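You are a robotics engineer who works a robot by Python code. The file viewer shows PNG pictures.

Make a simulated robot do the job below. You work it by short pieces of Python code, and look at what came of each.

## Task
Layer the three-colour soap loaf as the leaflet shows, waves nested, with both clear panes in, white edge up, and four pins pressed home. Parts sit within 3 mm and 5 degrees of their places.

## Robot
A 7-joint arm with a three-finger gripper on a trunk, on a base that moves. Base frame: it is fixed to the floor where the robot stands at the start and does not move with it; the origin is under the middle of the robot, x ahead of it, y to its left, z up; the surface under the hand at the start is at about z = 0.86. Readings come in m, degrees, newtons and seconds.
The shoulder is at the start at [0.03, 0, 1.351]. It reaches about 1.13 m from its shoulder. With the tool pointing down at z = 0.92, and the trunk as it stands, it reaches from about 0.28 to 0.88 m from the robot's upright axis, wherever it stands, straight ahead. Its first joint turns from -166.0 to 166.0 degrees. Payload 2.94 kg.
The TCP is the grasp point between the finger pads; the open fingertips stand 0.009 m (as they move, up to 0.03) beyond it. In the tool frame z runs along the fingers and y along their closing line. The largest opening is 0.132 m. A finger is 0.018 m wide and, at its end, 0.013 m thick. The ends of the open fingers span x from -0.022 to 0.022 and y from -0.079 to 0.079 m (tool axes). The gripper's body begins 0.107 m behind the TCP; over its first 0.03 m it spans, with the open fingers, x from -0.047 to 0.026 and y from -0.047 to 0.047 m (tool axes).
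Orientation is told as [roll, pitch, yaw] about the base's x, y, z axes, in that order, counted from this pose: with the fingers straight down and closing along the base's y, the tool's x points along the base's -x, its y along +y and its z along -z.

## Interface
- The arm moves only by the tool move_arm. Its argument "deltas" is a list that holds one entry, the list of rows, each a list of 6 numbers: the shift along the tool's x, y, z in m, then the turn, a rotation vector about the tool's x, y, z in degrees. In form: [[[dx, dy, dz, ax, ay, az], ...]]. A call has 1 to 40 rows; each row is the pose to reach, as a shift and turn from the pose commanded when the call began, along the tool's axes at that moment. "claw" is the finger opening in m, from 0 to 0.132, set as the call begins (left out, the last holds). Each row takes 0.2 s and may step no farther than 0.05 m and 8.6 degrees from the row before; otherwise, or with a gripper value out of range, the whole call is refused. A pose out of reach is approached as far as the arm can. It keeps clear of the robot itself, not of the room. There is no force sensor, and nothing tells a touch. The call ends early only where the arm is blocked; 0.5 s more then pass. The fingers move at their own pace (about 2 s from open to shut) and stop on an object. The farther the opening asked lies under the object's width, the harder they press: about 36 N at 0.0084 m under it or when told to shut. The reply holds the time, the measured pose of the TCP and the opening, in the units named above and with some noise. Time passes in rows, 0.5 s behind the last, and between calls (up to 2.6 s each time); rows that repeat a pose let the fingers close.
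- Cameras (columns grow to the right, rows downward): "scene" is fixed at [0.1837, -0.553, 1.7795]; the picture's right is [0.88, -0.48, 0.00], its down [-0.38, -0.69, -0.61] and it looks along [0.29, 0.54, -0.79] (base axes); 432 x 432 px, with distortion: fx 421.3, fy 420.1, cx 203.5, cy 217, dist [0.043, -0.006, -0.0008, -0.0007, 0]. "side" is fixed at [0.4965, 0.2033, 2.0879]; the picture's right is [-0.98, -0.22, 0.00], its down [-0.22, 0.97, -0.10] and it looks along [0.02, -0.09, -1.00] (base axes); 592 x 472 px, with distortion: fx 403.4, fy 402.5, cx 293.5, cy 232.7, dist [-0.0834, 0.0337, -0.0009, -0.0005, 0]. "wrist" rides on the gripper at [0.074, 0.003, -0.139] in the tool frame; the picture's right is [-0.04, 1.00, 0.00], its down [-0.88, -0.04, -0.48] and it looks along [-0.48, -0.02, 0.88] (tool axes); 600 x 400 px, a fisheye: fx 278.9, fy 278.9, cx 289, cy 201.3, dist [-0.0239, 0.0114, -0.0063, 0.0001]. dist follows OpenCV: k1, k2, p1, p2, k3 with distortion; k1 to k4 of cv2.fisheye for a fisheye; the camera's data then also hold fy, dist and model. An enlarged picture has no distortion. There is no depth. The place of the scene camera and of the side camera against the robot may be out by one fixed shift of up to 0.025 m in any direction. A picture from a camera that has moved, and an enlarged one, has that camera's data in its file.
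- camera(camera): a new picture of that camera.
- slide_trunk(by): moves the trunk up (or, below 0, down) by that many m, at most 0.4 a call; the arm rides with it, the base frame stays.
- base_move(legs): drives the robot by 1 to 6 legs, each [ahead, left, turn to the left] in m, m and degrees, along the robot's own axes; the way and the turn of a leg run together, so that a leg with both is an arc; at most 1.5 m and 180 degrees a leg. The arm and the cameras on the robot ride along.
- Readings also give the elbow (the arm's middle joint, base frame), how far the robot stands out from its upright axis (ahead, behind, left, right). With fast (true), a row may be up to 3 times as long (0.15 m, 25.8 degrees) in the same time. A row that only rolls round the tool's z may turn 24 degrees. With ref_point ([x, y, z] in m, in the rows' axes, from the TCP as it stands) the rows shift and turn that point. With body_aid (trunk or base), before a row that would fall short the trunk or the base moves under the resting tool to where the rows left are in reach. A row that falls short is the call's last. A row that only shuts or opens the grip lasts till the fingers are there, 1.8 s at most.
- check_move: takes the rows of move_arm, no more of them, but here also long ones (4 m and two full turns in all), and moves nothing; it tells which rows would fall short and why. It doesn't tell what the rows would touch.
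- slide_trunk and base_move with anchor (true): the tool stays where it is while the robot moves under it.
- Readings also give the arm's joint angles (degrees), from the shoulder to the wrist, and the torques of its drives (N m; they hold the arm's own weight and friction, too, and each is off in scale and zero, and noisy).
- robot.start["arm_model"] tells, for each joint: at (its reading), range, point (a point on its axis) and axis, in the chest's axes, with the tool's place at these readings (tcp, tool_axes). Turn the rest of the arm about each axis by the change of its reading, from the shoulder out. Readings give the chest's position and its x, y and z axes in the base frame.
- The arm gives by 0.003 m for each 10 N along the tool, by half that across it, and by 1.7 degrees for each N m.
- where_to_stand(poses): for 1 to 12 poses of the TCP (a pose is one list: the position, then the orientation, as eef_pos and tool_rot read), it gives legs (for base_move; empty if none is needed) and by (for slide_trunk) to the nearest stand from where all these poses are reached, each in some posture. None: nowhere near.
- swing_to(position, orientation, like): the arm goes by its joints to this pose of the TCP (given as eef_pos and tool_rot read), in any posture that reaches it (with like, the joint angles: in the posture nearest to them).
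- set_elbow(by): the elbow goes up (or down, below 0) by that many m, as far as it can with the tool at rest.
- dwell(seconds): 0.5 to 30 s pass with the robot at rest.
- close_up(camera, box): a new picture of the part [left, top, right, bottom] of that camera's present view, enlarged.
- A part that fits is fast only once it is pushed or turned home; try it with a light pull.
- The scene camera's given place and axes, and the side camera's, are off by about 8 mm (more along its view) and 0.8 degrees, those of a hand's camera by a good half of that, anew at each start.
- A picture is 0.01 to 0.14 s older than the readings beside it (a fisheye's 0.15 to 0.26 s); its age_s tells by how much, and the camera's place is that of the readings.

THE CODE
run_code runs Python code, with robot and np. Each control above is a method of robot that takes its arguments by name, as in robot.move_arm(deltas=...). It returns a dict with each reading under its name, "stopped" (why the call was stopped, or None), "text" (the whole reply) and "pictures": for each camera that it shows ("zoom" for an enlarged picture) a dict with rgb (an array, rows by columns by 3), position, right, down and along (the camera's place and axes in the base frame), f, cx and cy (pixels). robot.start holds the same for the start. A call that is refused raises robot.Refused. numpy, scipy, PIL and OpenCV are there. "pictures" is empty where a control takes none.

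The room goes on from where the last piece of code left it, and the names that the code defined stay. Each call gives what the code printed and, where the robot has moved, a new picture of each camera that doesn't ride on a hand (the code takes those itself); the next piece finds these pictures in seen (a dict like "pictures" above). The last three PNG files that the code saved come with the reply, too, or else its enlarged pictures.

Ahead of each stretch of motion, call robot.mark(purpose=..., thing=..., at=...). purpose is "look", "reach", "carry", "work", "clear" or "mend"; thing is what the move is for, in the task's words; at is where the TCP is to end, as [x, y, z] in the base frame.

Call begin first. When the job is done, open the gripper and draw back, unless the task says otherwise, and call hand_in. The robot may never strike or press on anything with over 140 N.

Request:
begin()

```text
The code runs in /workdir/runs/start0.
t: 0.0
eef_pos: [0.4767, -0.2452, 1.192]
tool_rot: [0.0, 0.1, 0.0]
finger_gap: 0.1319
joint angles: [29.0, 8.7, 24.9, 103.2, 0.1, 43.1, -29.1]
joint torques: [-0.18, -30.62, -22.71, -11.91, -0.02, -0.01, 0.03]
elbow: [0.1987, -0.094, 1.735]
trunk travel left (down, up): [-0.415, 0.125]
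robot x, y, heading: [0.0022, -0.0036, 0.0]
stands out: [0.543, 0.27, 0.271, 0.334]
chest position: [0.0061, -0.0011, 1.3496]
chest axes: [[1.0, 0.0, -0.0037], [0.0, 1.0, 0.0008], [0.0037, -0.0008, 1.0]]
at 0 s; pictures: scene, side
```

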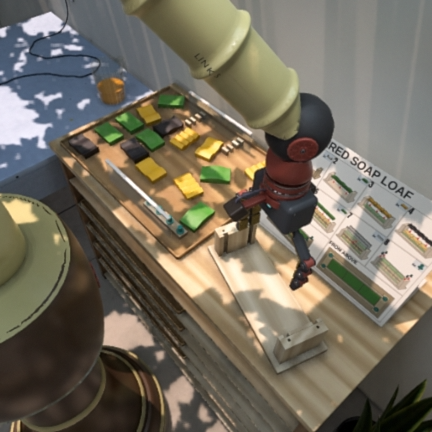

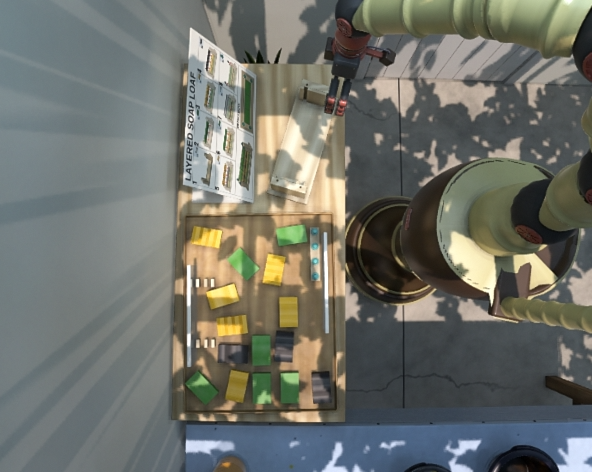

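```python
import numpy as np, cv2
from PIL import Image
print(robot.start.keys())
for k,v in robot.start.items():
    if k not in('pictures','text'): print(k,v)
for k,p in robot.start['pictures'].items():
    print(k,{a:b for a,b in p.items() if a!='rgb'})
r=robot.close_up(camera='side',box=[170,20,290,210])
z=r['pictures']['zoom'];print(z['rgb'].shape,{a:b for a,b in z.items() if a!='rgb'})
Image.fromarray(np.rot90(z['rgb'],-1).copy()).save('leaf.png')
```

```text
dict_keys(['stopped', 'text', 't', 'eef_pos', 'tool_rot', 'finger_gap', 'joint angles', 'joint torques', 'elbow', 'trunk travel left (down, up)', 'robot x, y, heading', 'stands out', 'chest position', 'chest axes', 'pictures', 'arm_model'])
stopped None
t 0.0
eef_pos [0.4767, -0.2452, 1.192]
tool_rot [0.0, 0.1, 0.0]
finger_gap 0.1319
joint angles [29.0, 8.7, 24.9, 103.2, 0.1, 43.1, -29.1]
joint torques [-0.18, -30.62, -22.71, -11.91, -0.02, -0.01, 0.03]
elbow [0.1987, -0.094, 1.735]
trunk travel left (down, up) [-0.415, 0.125]
robot x, y, heading [0.0022, -0.0036, 0.0]
stands out [0.543, 0.27, 0.271, 0.334]
chest position [0.0061, -0.0011, 1.3496]
chest axes [[1.0, 0.0, -0.0037], [0.0, 1.0, 0.0008], [0.0037, -0.0008, 1.0]]
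arm_model {'at': [28.98, 8.65, 24.95, 103.17, 0.1, 43.09, -29.05], 'range': [[-164.0, 164.0], [-84.0, 118.0], [-26.0, 95.0], [2.0, 147.0], [-164.0, 164.0], [-115.0, 115.0], [-172.0, 172.0]], 'point': [[0.0256, 0.001, -0.1768], [0.0249, 0.0011, 0.0012], [0.0536, -0.015, 0.2223], [0.1915, -0.0916, 0.3862], [0.2974, -0.1502, 0.3188], [0.4663, -0.2435, 0.115], [0.4668, -0.2435, 0.045]], 'axis': [[0.0037, -0.0008, -1.0], [0.4844, 0.8748, 0.0011], [0.4844, 0.8748, 0.0011], [0.4844, 0.8748, 0.0011], [0.6019, -0.3324, -0.7261], [0.4856, 0.8742, 0.0023], [0.0065, -0.0009, -1.0]], 'slides': [False, False, False, False, False, False, False], 'tcp': [0.4681, -0.2437, -0.153], 'tool_axes': [[-1.0, 0.0, -0.0065], [0.0, 1.0, -0.0009], [0.0065, -0.0009, -1.0]]}
scene {'position': array([ 0.1837, -0.553 ,  1.7795]), 'right': array([ 0.8761, -0.4822,  0.    ]), 'down': array([-0.3818, -0.6937, -0.6108]), 'along': array([ 0.2945,  0.5351, -0.7918]), 'f': 421.3, 'cx': 203.5, 'cy': 217.0, 'fy': 420.1, 'dist': array([ 0.043 , -0.006 , -0.0008, -0.0007,  0.    ]), 'model': 'radial', 'age_s': 0.042}
wrist {'position': array([ 0.4035, -0.243 ,  1.3313]), 'right': array([0.0417, 0.9992, 0.0016]), 'down': array([ 0.8793, -0.0375,  0.4748]), 'along': array([ 0.4744, -0.0184, -0.8801]), 'f': 278.9, 'cx': 289.0, 'cy': 201.3, 'fy': 278.9, 'dist': array([-0.0239,  0.0114, -0.0063,  0.0001]), 'model': 'fisheye', 'age_s': 0.227}
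side {'position': array([0.4965, 0.2033, 2.0879]), 'right': array([-0.9761, -0.2173,  0.    ]), 'down': array([-0.2163,  0.9717, -0.0954]), 'along': array([ 0.0207, -0.0932, -0.9954]), 'f': 403.4, 'cx': 293.5, 'cy': 232.7, 'fy': 402.5, 'dist': array([-0.0834,  0.0337, -0.0009, -0.0005,  0.    ]), 'model': 'radial', 'age_s': 0.023}
(476, 592, 3) {'position': array([0.4965, 0.2033, 2.0879]), 'right': array([-0.9761, -0.2173,  0.    ]), 'down': array([-0.2163,  0.9717, -0.0954]), 'along': array([ 0.0207, -0.0932, -0.9954]), 'f': 979.9, 'cx': 454.2, 'cy': 531.3, 'age_s': 0.023}
at 0 s; pictures: leaf.png
```

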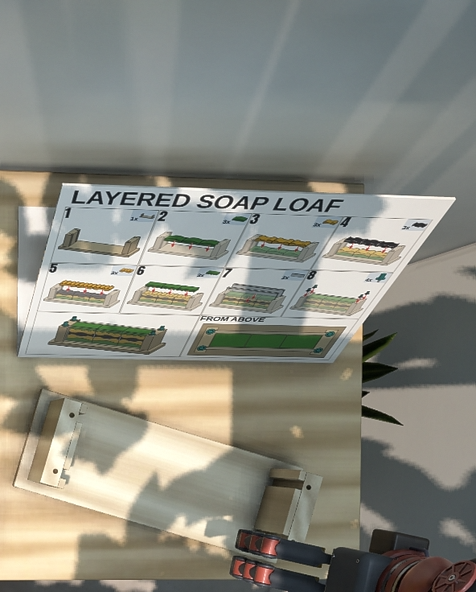

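```python
def zoom(cam,box,name=None,rot=0,sc=1):
    r=robot.close_up(camera=cam,box=box)
    z=r['pictures']['zoom']
    if name:
        im=Image.fromarray(np.rot90(z['rgb'],rot).copy())
        if sc!=1: im=im.resize((int(im.width*sc),int(im.height*sc)),Image.LANCZOS)
        im.save(name)
    return z
z=zoom('side',[175,115,275,205],'a.png',-1,1.8)
z=zoom('side',[175,35,275,125],'b.png',-1,1.8)
r=robot.camera(camera='wrist'); w0=r['pictures']['wrist']
Image.fromarray(w0['rgb']).resize((1200,800),Image.LANCZOS).save('c.png')
```

```text
at 0 s; pictures: a.png, b.png, c.png
```

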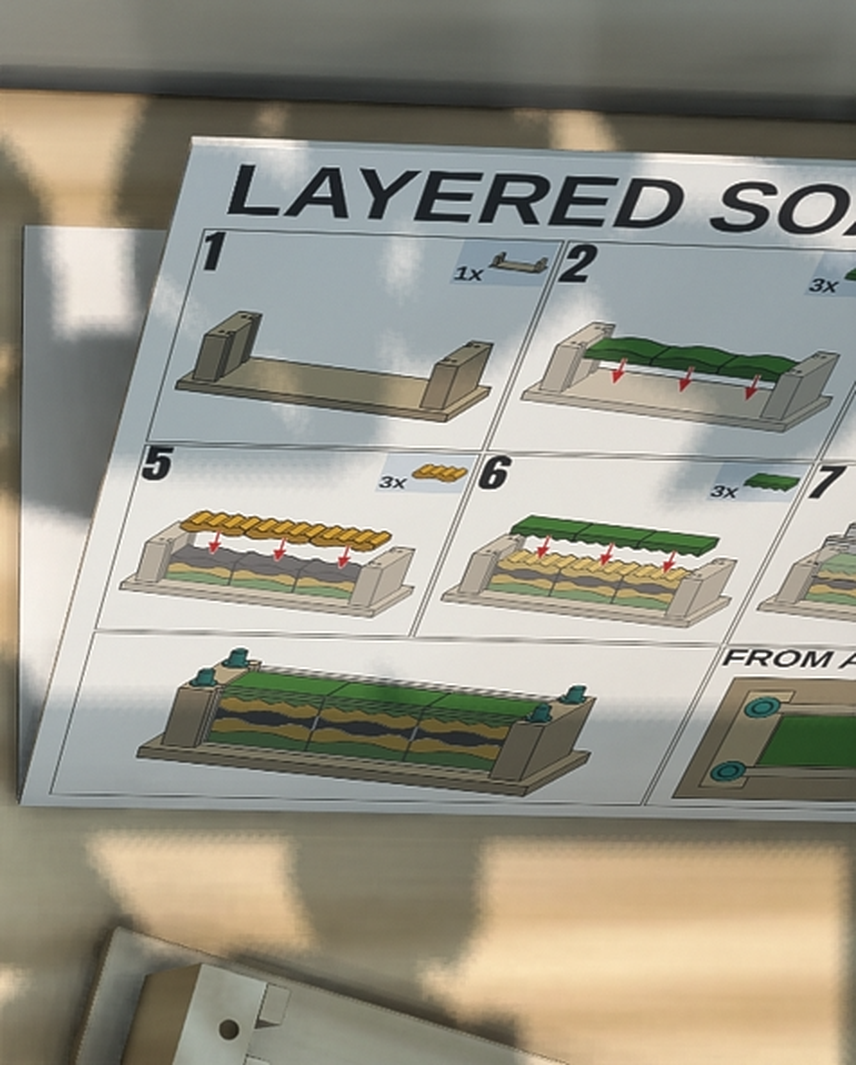

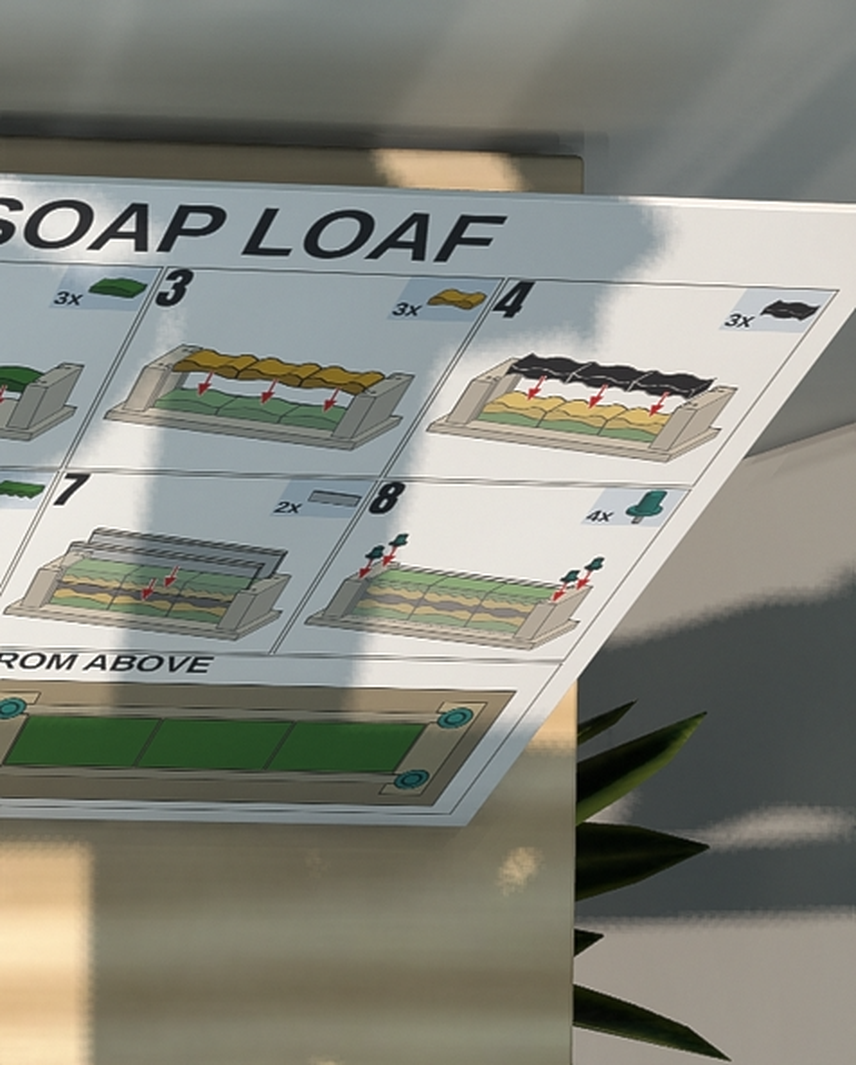

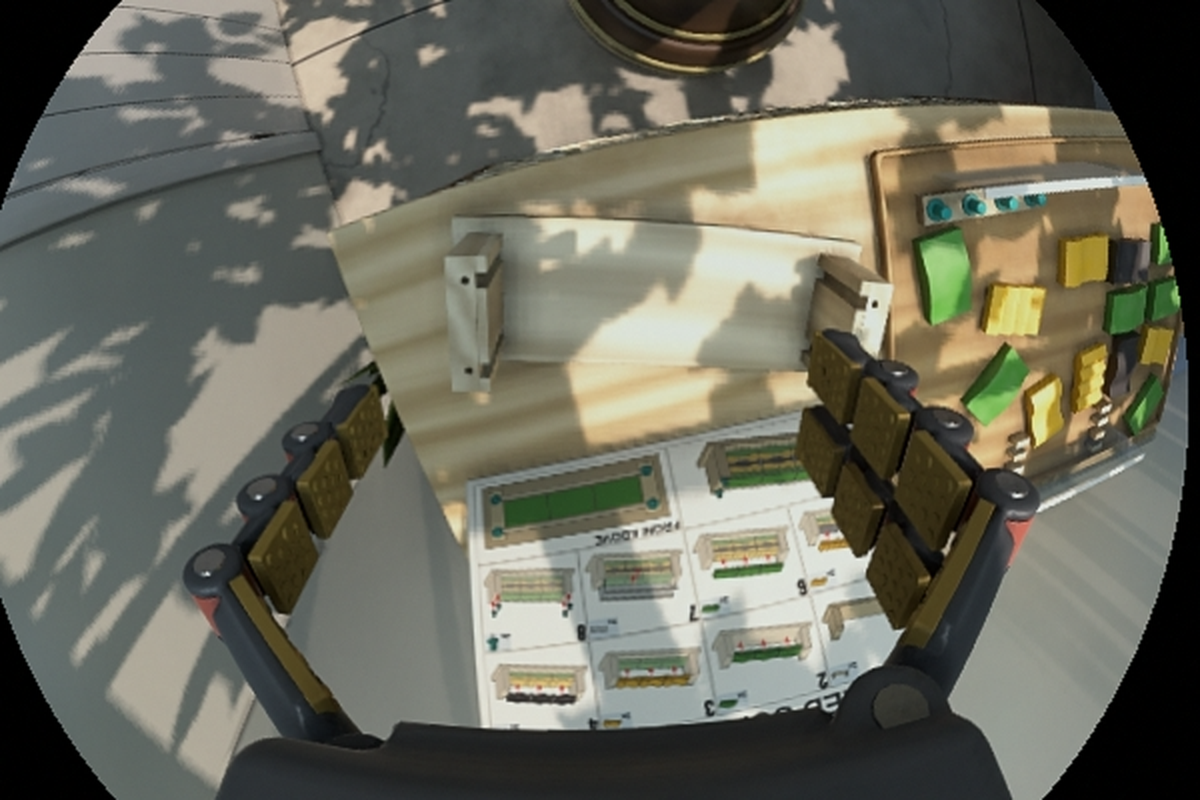

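```python
z=zoom('wrist',[345,200,420,255],'a.png',2,2)
z=zoom('scene',[290,150,410,270],'b.png',0,2.4)
z=zoom('wrist',[240,260,420,370],'c.png',2,2)
```

```text
at 0 s; pictures: a.png, b.png, c.png
```

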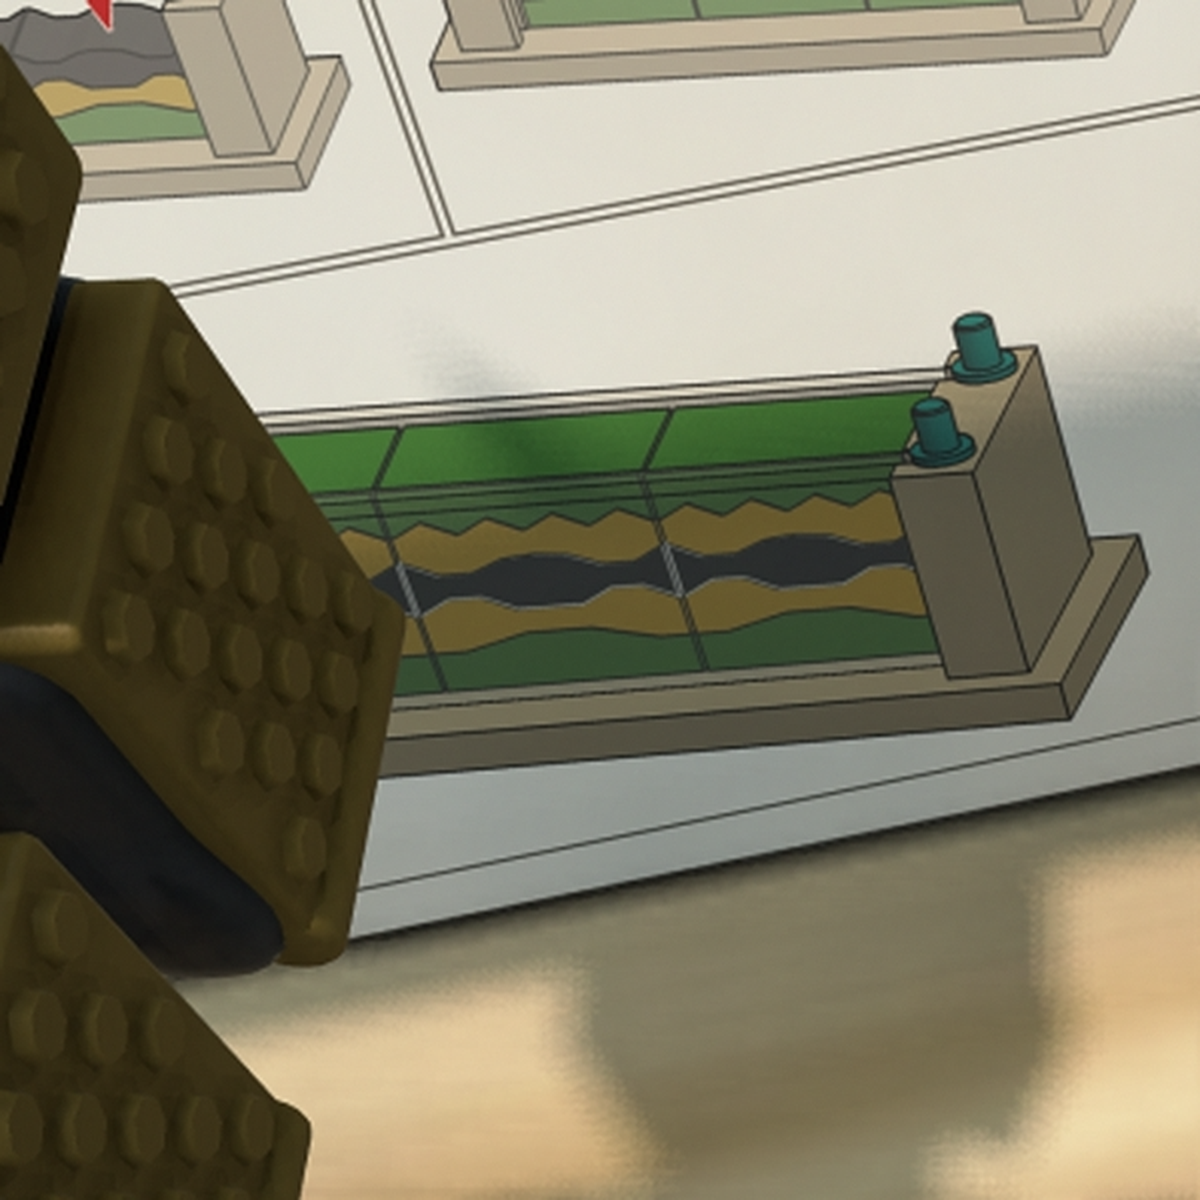

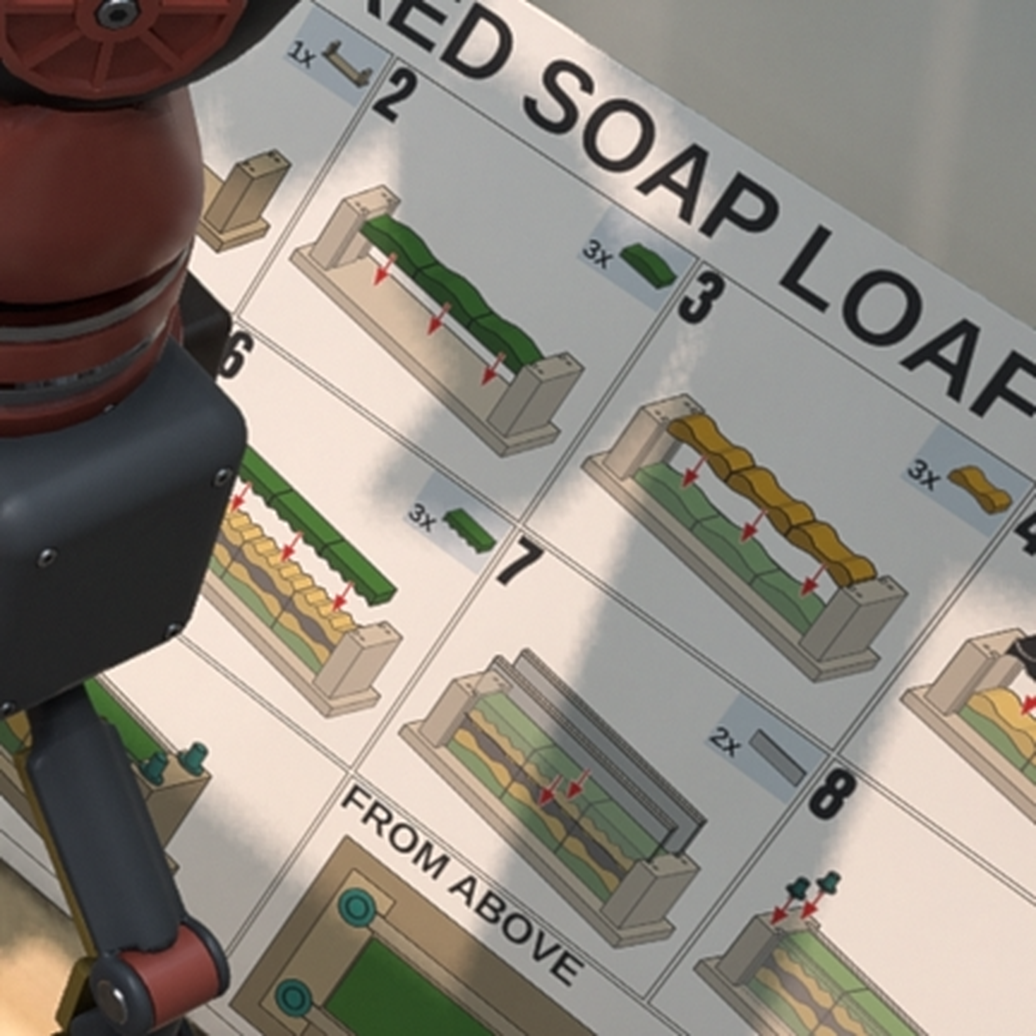

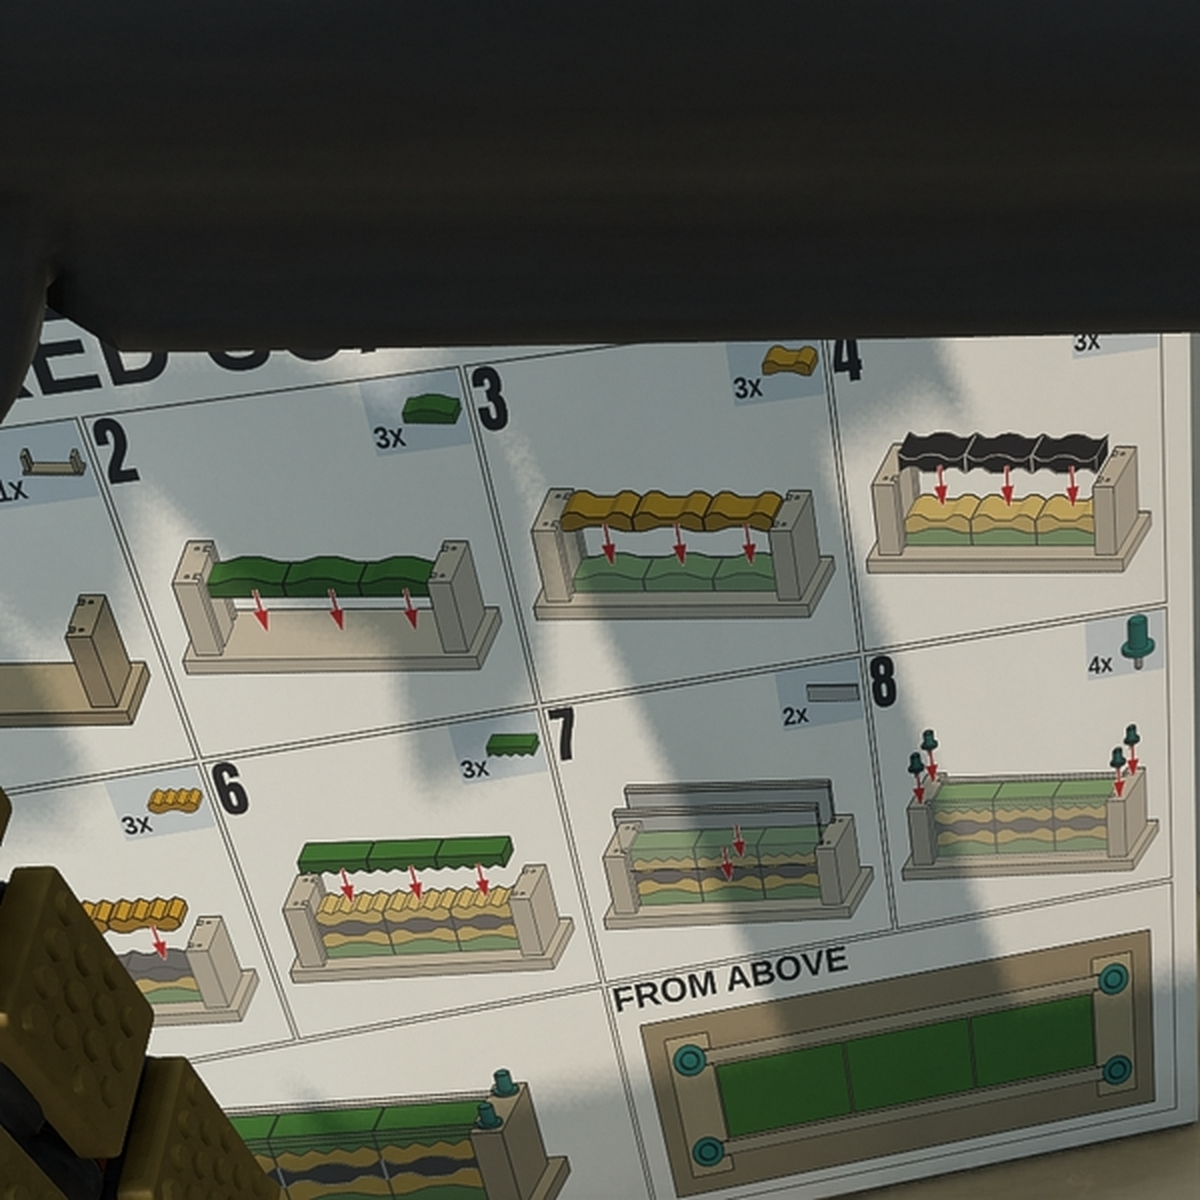

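```python
z=zoom('side',[180,210,340,420],'a.png',-1,2.2)
z=zoom('scene',[50,80,170,200],'b.png',0,2.4)
z=zoom('scene',[140,140,260,260],'c.png',0,2.4)
```

```text
at 0 s; pictures: a.png, b.png, c.png
```

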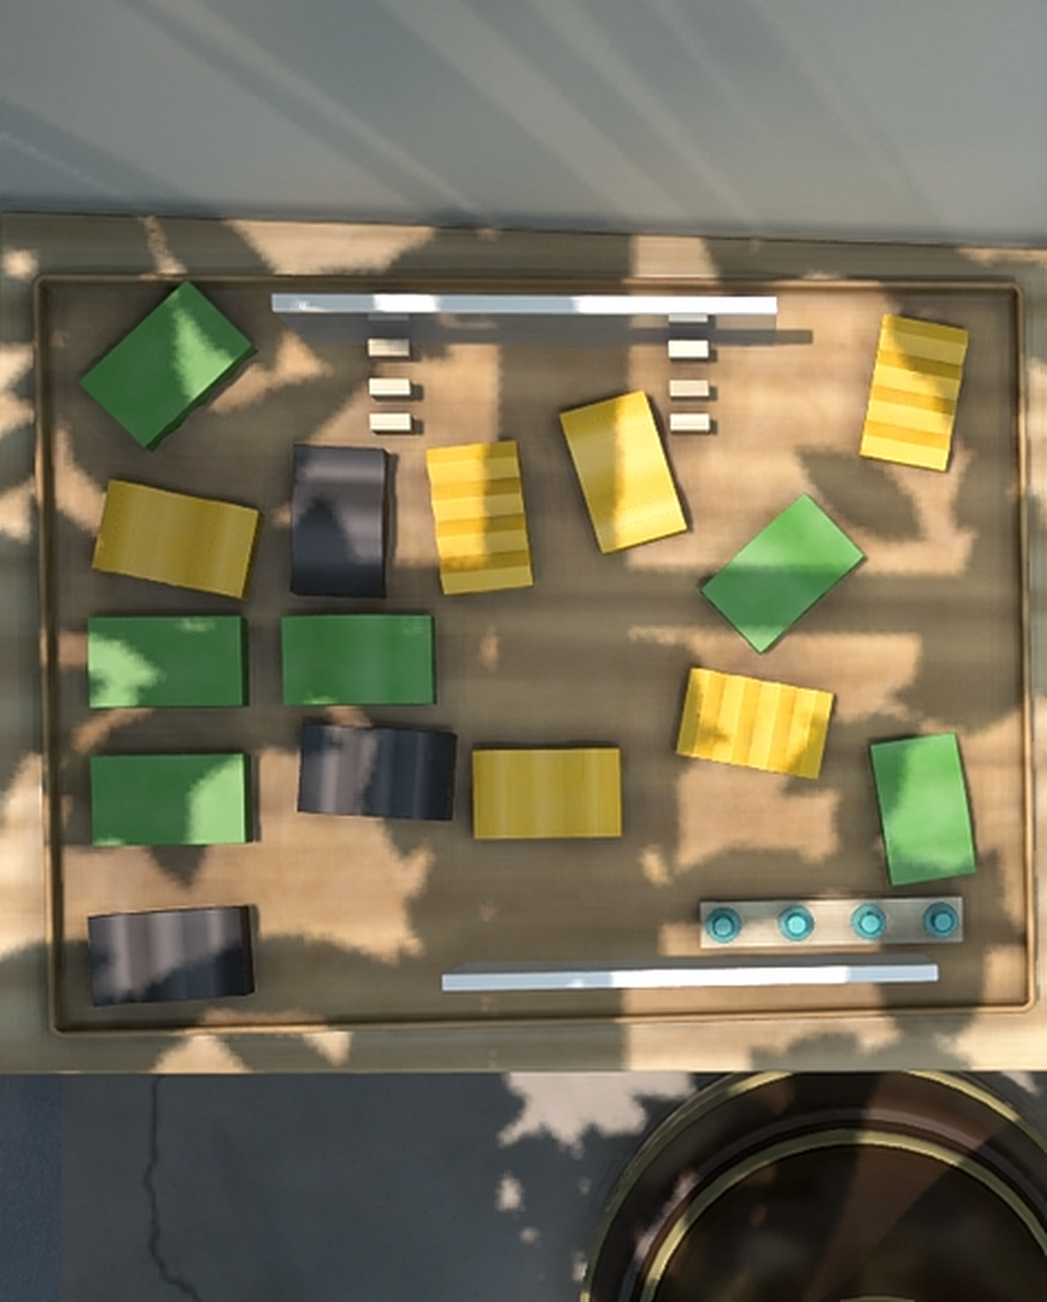

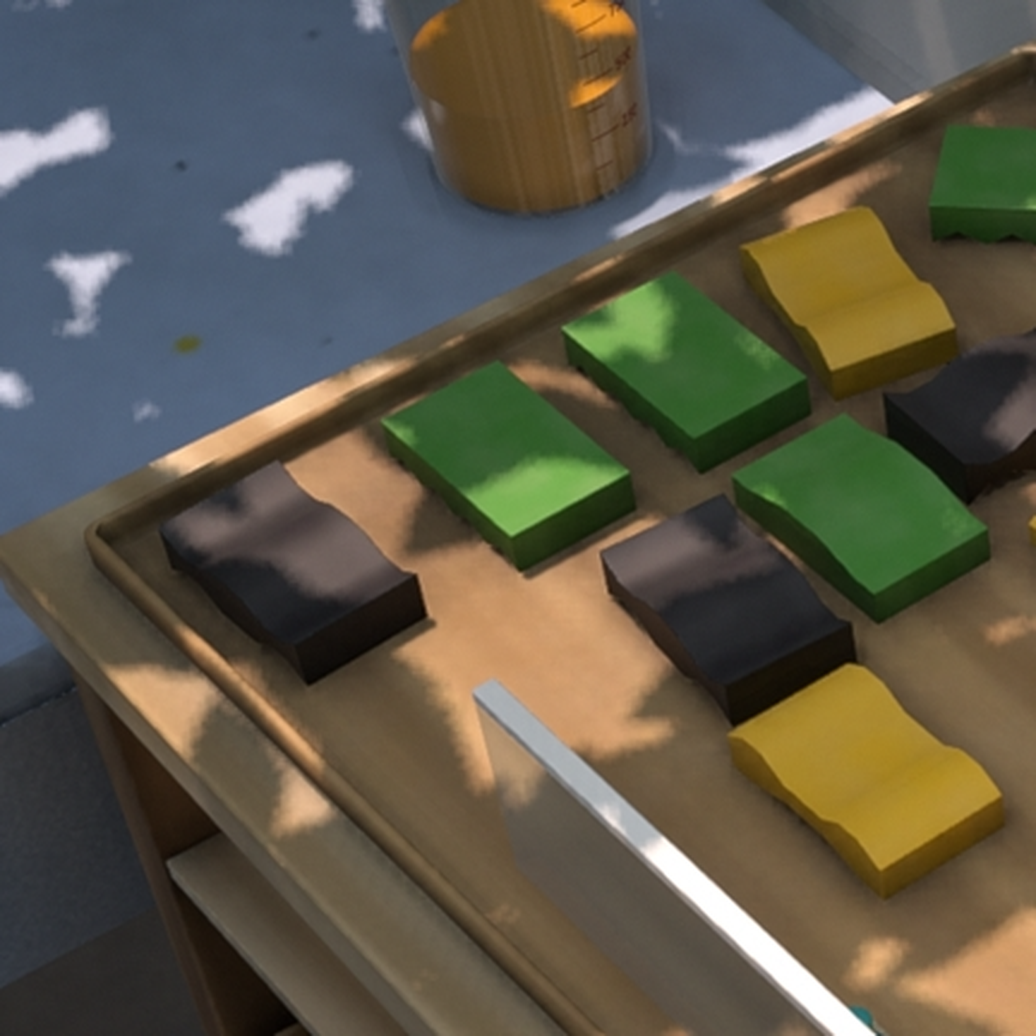

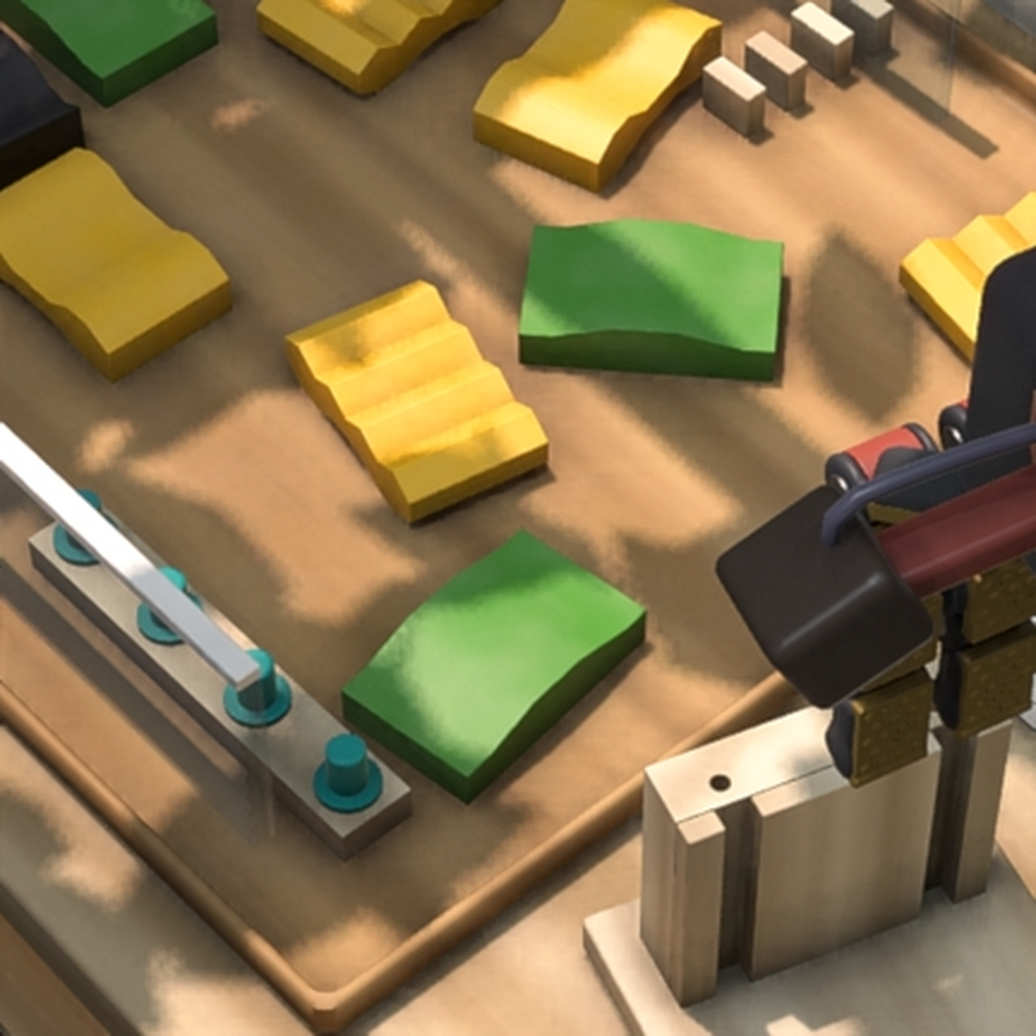

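```python
import pickle, time
from scipy.spatial.transform import Rotation as Rot
from scipy.optimize import least_squares
np.set_printoptions(precision=4,suppress=True,linewidth=160)
def camR(p): return np.array([p['right'],p['down'],p['along']]).T
def proj(p,X):
    X=np.atleast_2d(X); c=(X-p['position'])@camR(p)
    m=p.get('model')
    if m=='fisheye':
        r=np.hypot(c[:,0],c[:,1]); th=np.arctan2(r,c[:,2]); k=p['dist']
        td=th*(1+k[0]*th**2+k[1]*th**4+k[2]*th**6+k[3]*th**8)
        x=c[:,0]/np.maximum(r,1e-12)*td; y=c[:,1]/np.maximum(r,1e-12)*td
    else:
        x=c[:,0]/c[:,2]; y=c[:,1]/c[:,2]
        if m=='radial':
            k1,k2,p1,p2,k3=p['dist']; r2=x*x+y*y; s=1+k1*r2+k2*r2**2+k3*r2**3
            x,y=x*s+2*p1*x*y+p2*(r2+2*x*x), y*s+p1*(r2+2*y*y)+2*p2*x*y
    return np.c_[p['f']*x+p['cx'],p.get('fy',p['f'])*y+p['cy']]
def ray(p,uv):
    uv=np.atleast_2d(np.array(uv,float)); m=p.get('model')
    K=np.array([[p['f'],0,p['cx']],[0,p.get('fy',p['f']),p['cy']],[0,0,1]])
    if m=='fisheye': n=cv2.fisheye.undistortPoints(uv[:,None,:],K,np.array(p['dist']))[:,0]
    elif m=='radial': n=cv2.undistortPoints(uv[:,None,:],K,np.array(p['dist']))[:,0]
    else: n=(uv-K[:2,2])/p['f']
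    d=np.c_[n,np.ones(len(n))]@camR(p).T
    return d/np.linalg.norm(d,axis=1)[:,None]
def onz(p,uv,z):
    d=ray(p,uv); t=(z-p['position'][2])/d[:,2]; return p['position']+d*t[:,None]
side0=robot.start['pictures']['side']; scene0=robot.start['pictures']['scene']
print(onz(side0,[[345,65],[345,420],[170,420],[305,90],[290,188],[201,387],[321,387],[207,237],[291,235]],0.87))
for cam,box in [('side',[200,200,298,278]),('side',[250,120,348,198]),('scene',[200,200,272,272]),('wrist',[200,100,300,200]),('wrist',[400,100,450,150])]:
    z=zoom(cam,box); print(cam,z['rgb'].shape,{a:b for a,b in z.items() if a!='rgb'})
for i in range(6):
    r=robot.camera(camera='wrist'); print({k:r[k] for k in r if k in('t','eef_pos','tool_rot','finger_gap')}, r['pictures']['wrist']['position'], r['pictures']['wrist']['along'])
print(r.keys(), r['text'])
```

```text
[[ 0.4781 -0.475   0.87  ]
 [ 0.2517  0.6009  0.87  ]
 [ 0.7581  0.7165  0.87  ]
 [ 0.5851 -0.3633  0.87  ]
 [ 0.5623 -0.0432  0.87  ]
 [ 0.6897  0.5999  0.87  ]
 [ 0.3422  0.521   0.87  ]
 [ 0.7757  0.1593  0.87  ]
 [ 0.5277  0.0978  0.87  ]]
side (476, 592, 3) {'position': array([0.4965, 0.2033, 2.0879]), 'right': array([-0.9761, -0.2173,  0.    ]), 'down': array([-0.2163,  0.9717, -0.0954]), 'along': array([ 0.0207, -0.0932, -0.9954]), 'f': 2425.8, 'cx': 564.9, 'cy': 199.5, 'age_s': 0.023}
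side (476, 592, 3) {'position': array([0.4965, 0.2033, 2.0879]), 'right': array([-0.9761, -0.2173,  0.    ]), 'down': array([-0.2163,  0.9717, -0.0954]), 'along': array([ 0.0207, -0.0932, -0.9954]), 'f': 2419.5, 'cx': 262.5, 'cy': 683.4, 'age_s': 0.023}
scene (432, 432, 3) {'position': array([ 0.1837, -0.553 ,  1.7795]), 'right': array([ 0.8761, -0.4822,  0.    ]), 'down': array([-0.3818, -0.6937, -0.6108]), 'along': array([ 0.2945,  0.5351, -0.7918]), 'f': 2520.1, 'cx': 21.7, 'cy': 101.9, 'age_s': 0.042}
wrist (600, 600, 3) {'position': array([ 0.4035, -0.243 ,  1.3313]), 'right': array([0.0417, 0.9992, 0.0016]), 'down': array([ 0.8793, -0.0375,  0.4748]), 'along': array([ 0.4744, -0.0184, -0.8801]), 'f': 1530.5, 'cx': 534.6, 'cy': 607.1, 'age_s': 0.227}
wrist (600, 600, 3) {'position': array([ 0.4035, -0.243 ,  1.3313]), 'right': array([0.0417, 0.9992, 0.0016]), 'down': array([ 0.8793, -0.0375,  0.4748]), 'along': array([ 0.4744, -0.0184, -0.8801]), 'f': 2230.3, 'cx': -953.5, 'cy': 1008.7, 'age_s': 0.227}
{} [ 0.4035 -0.243   1.3313] [ 0.4744 -0.0184 -0.8801]
{} [ 0.4035 -0.243   1.3313] [ 0.4744 -0.0184 -0.8801]
{} [ 0.4035 -0.243   1.3313] [ 0.4744 -0.0184 -0.8801]
{} [ 0.4035 -0.243   1.3313] [ 0.4744 -0.0184 -0.8801]
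{} [ 0.4035 -0.243   1.3313] [ 0.4744 -0.0184 -0.8801]
{} [ 0.4035 -0.243   1.3313] [ 0.4744 -0.0184 -0.8801]
dict_keys(['stopped', 'text', 'taken', 'pictures']) taken
at 0 s; pictures: 014_zoom.png, 015_zoom.png, 016_zoom.png
```

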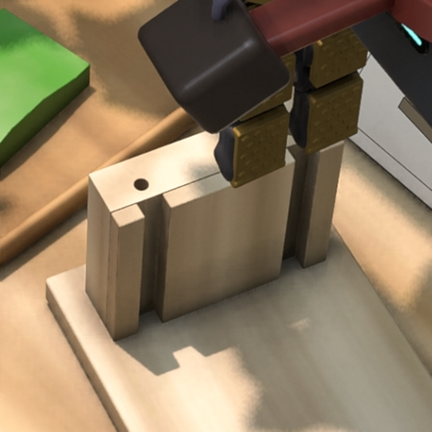

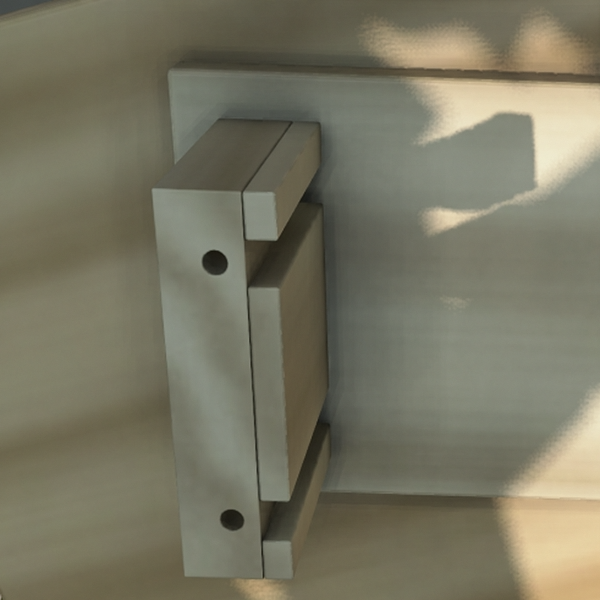

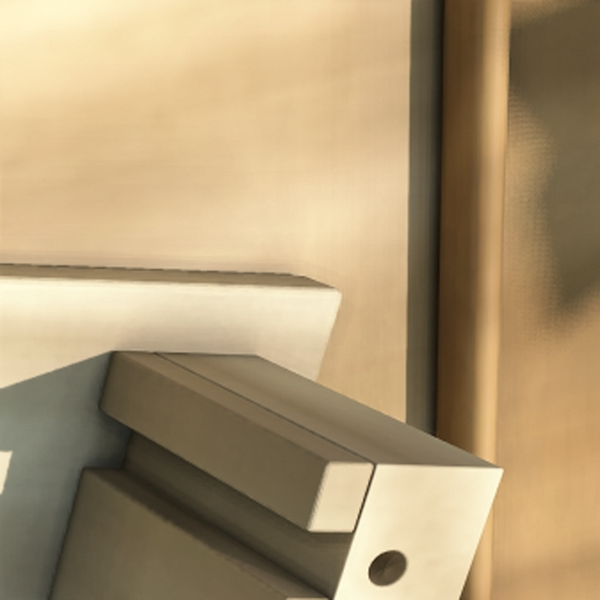

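```python
z=zoom('side',[330,130,592,472],'a.png',0,2)
z=zoom('scene',[0,150,282,432],'b.png',0,2)
z=zoom('scene',[150,70,270,190],'c.png',0,2.4)
```

```text
at 0 s; pictures: a.png, b.png, c.png
```

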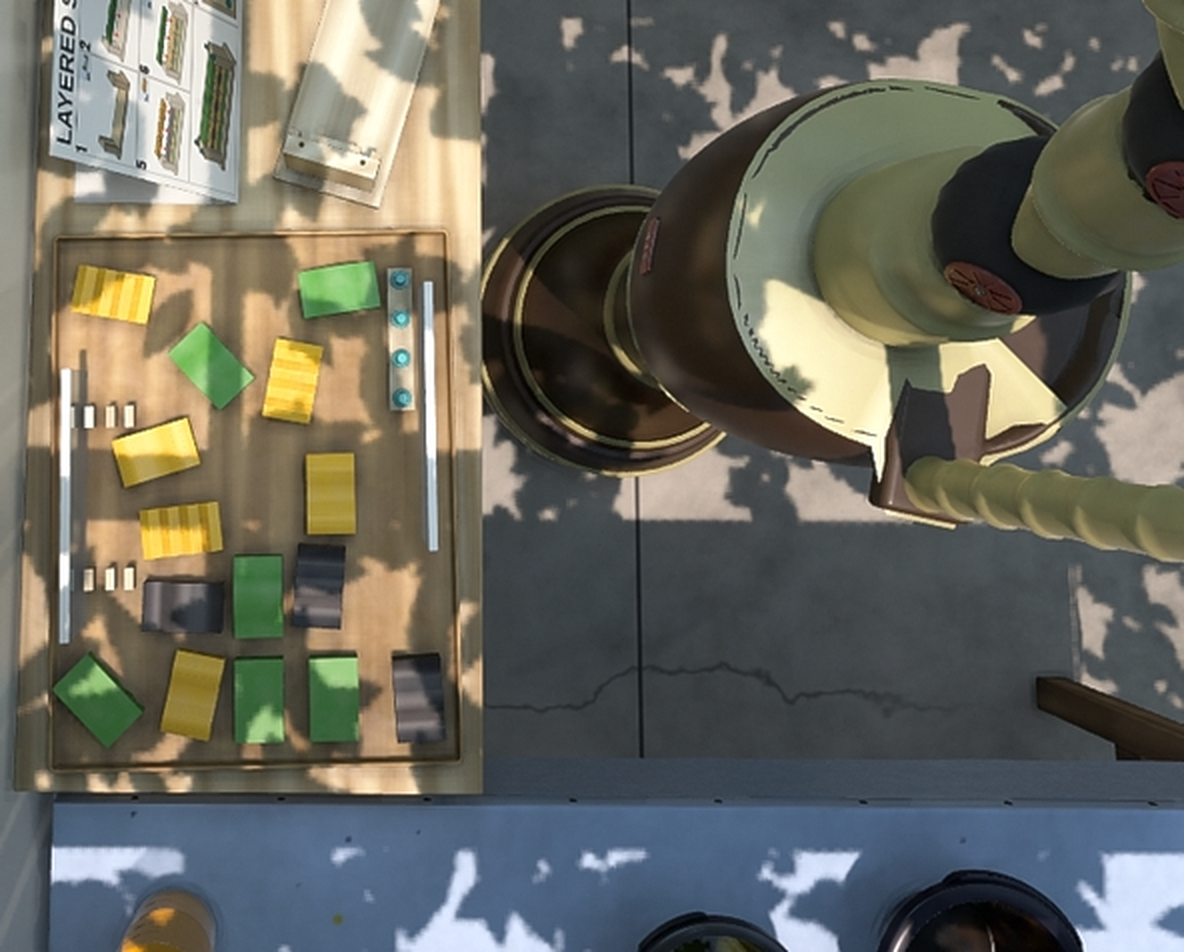

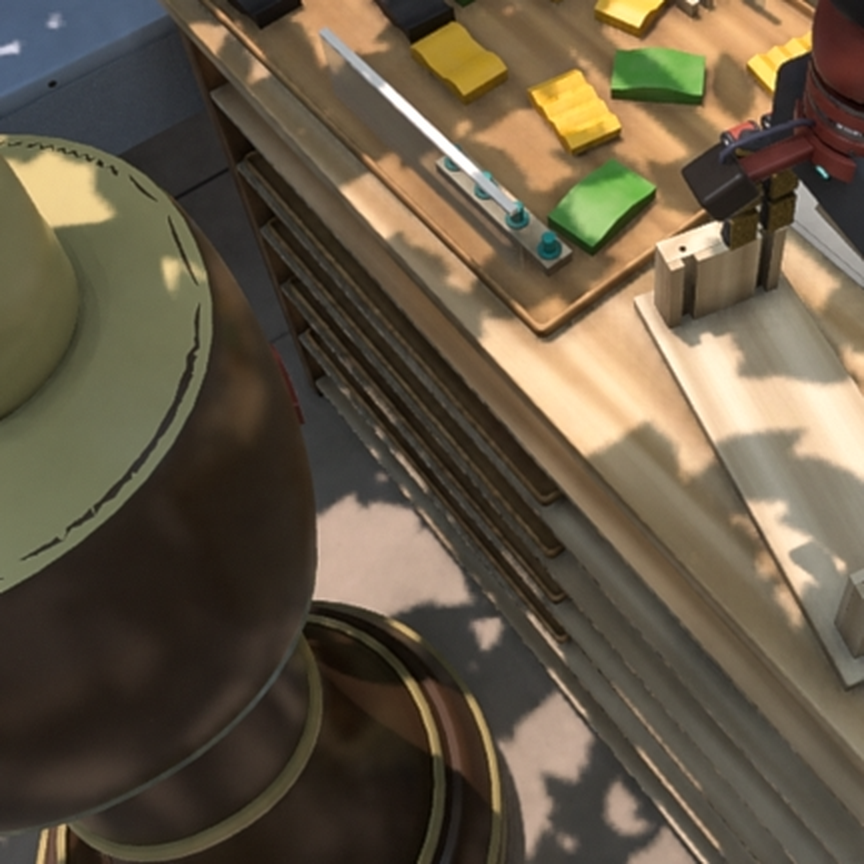

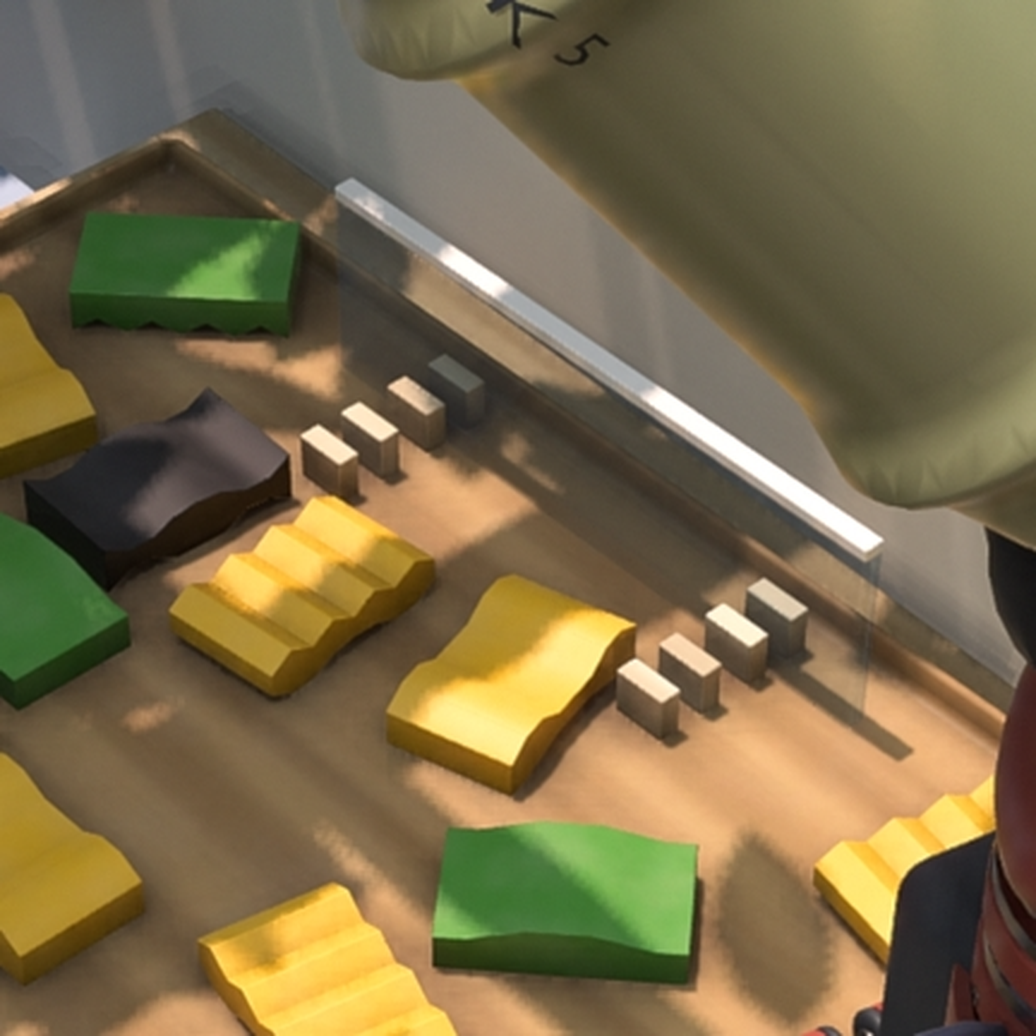

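```python
from PIL import ImageDraw
Z={}
def zs(name,cam,box):
    Z[name]=zoom(cam,box); return Z[name]
def show(p,name,sc=2,crop=None,pts=None,lines=None,grid=True):
    if isinstance(p,str): p=Z[p]
    im=Image.fromarray(p['rgb']); x0=y0=0
    if crop: im=im.crop(crop); x0,y0=crop[:2]
    im=im.resize((int(im.width*sc),int(im.height*sc)),Image.BICUBIC); d=ImageDraw.Draw(im)
    T=lambda u:((u[0]-x0+.5)*sc-.5,(u[1]-y0+.5)*sc-.5)
    if lines is not None:
        for l in lines: d.line([T(u) for u in l],fill=(255,0,255),width=1)
    if pts is not None:
        for u in pts:
            a,b=T(u); d.line([a-4,b,a+4,b],fill=(255,0,0)); d.line([a,b-4,a,b+4],fill=(255,0,0))
    if name: im.save(name)
    return im
zs('s_mL','side',[245,140,343,218]); zs('s_mR','side',[270,60,368,138])
zs('c_mL','scene',[200,200,272,272]); zs('c_mR','scene',[264,305,336,377])
zs('w_mR','wrist',[200,100,300,200]); zs('w_mL','wrist',[380,110,460,190])
show('s_mL','a.png');show('s_mR','b.png');show('c_mR','c.png',2.5)
```

```text
at 0 s; pictures: a.png, b.png, c.png
```

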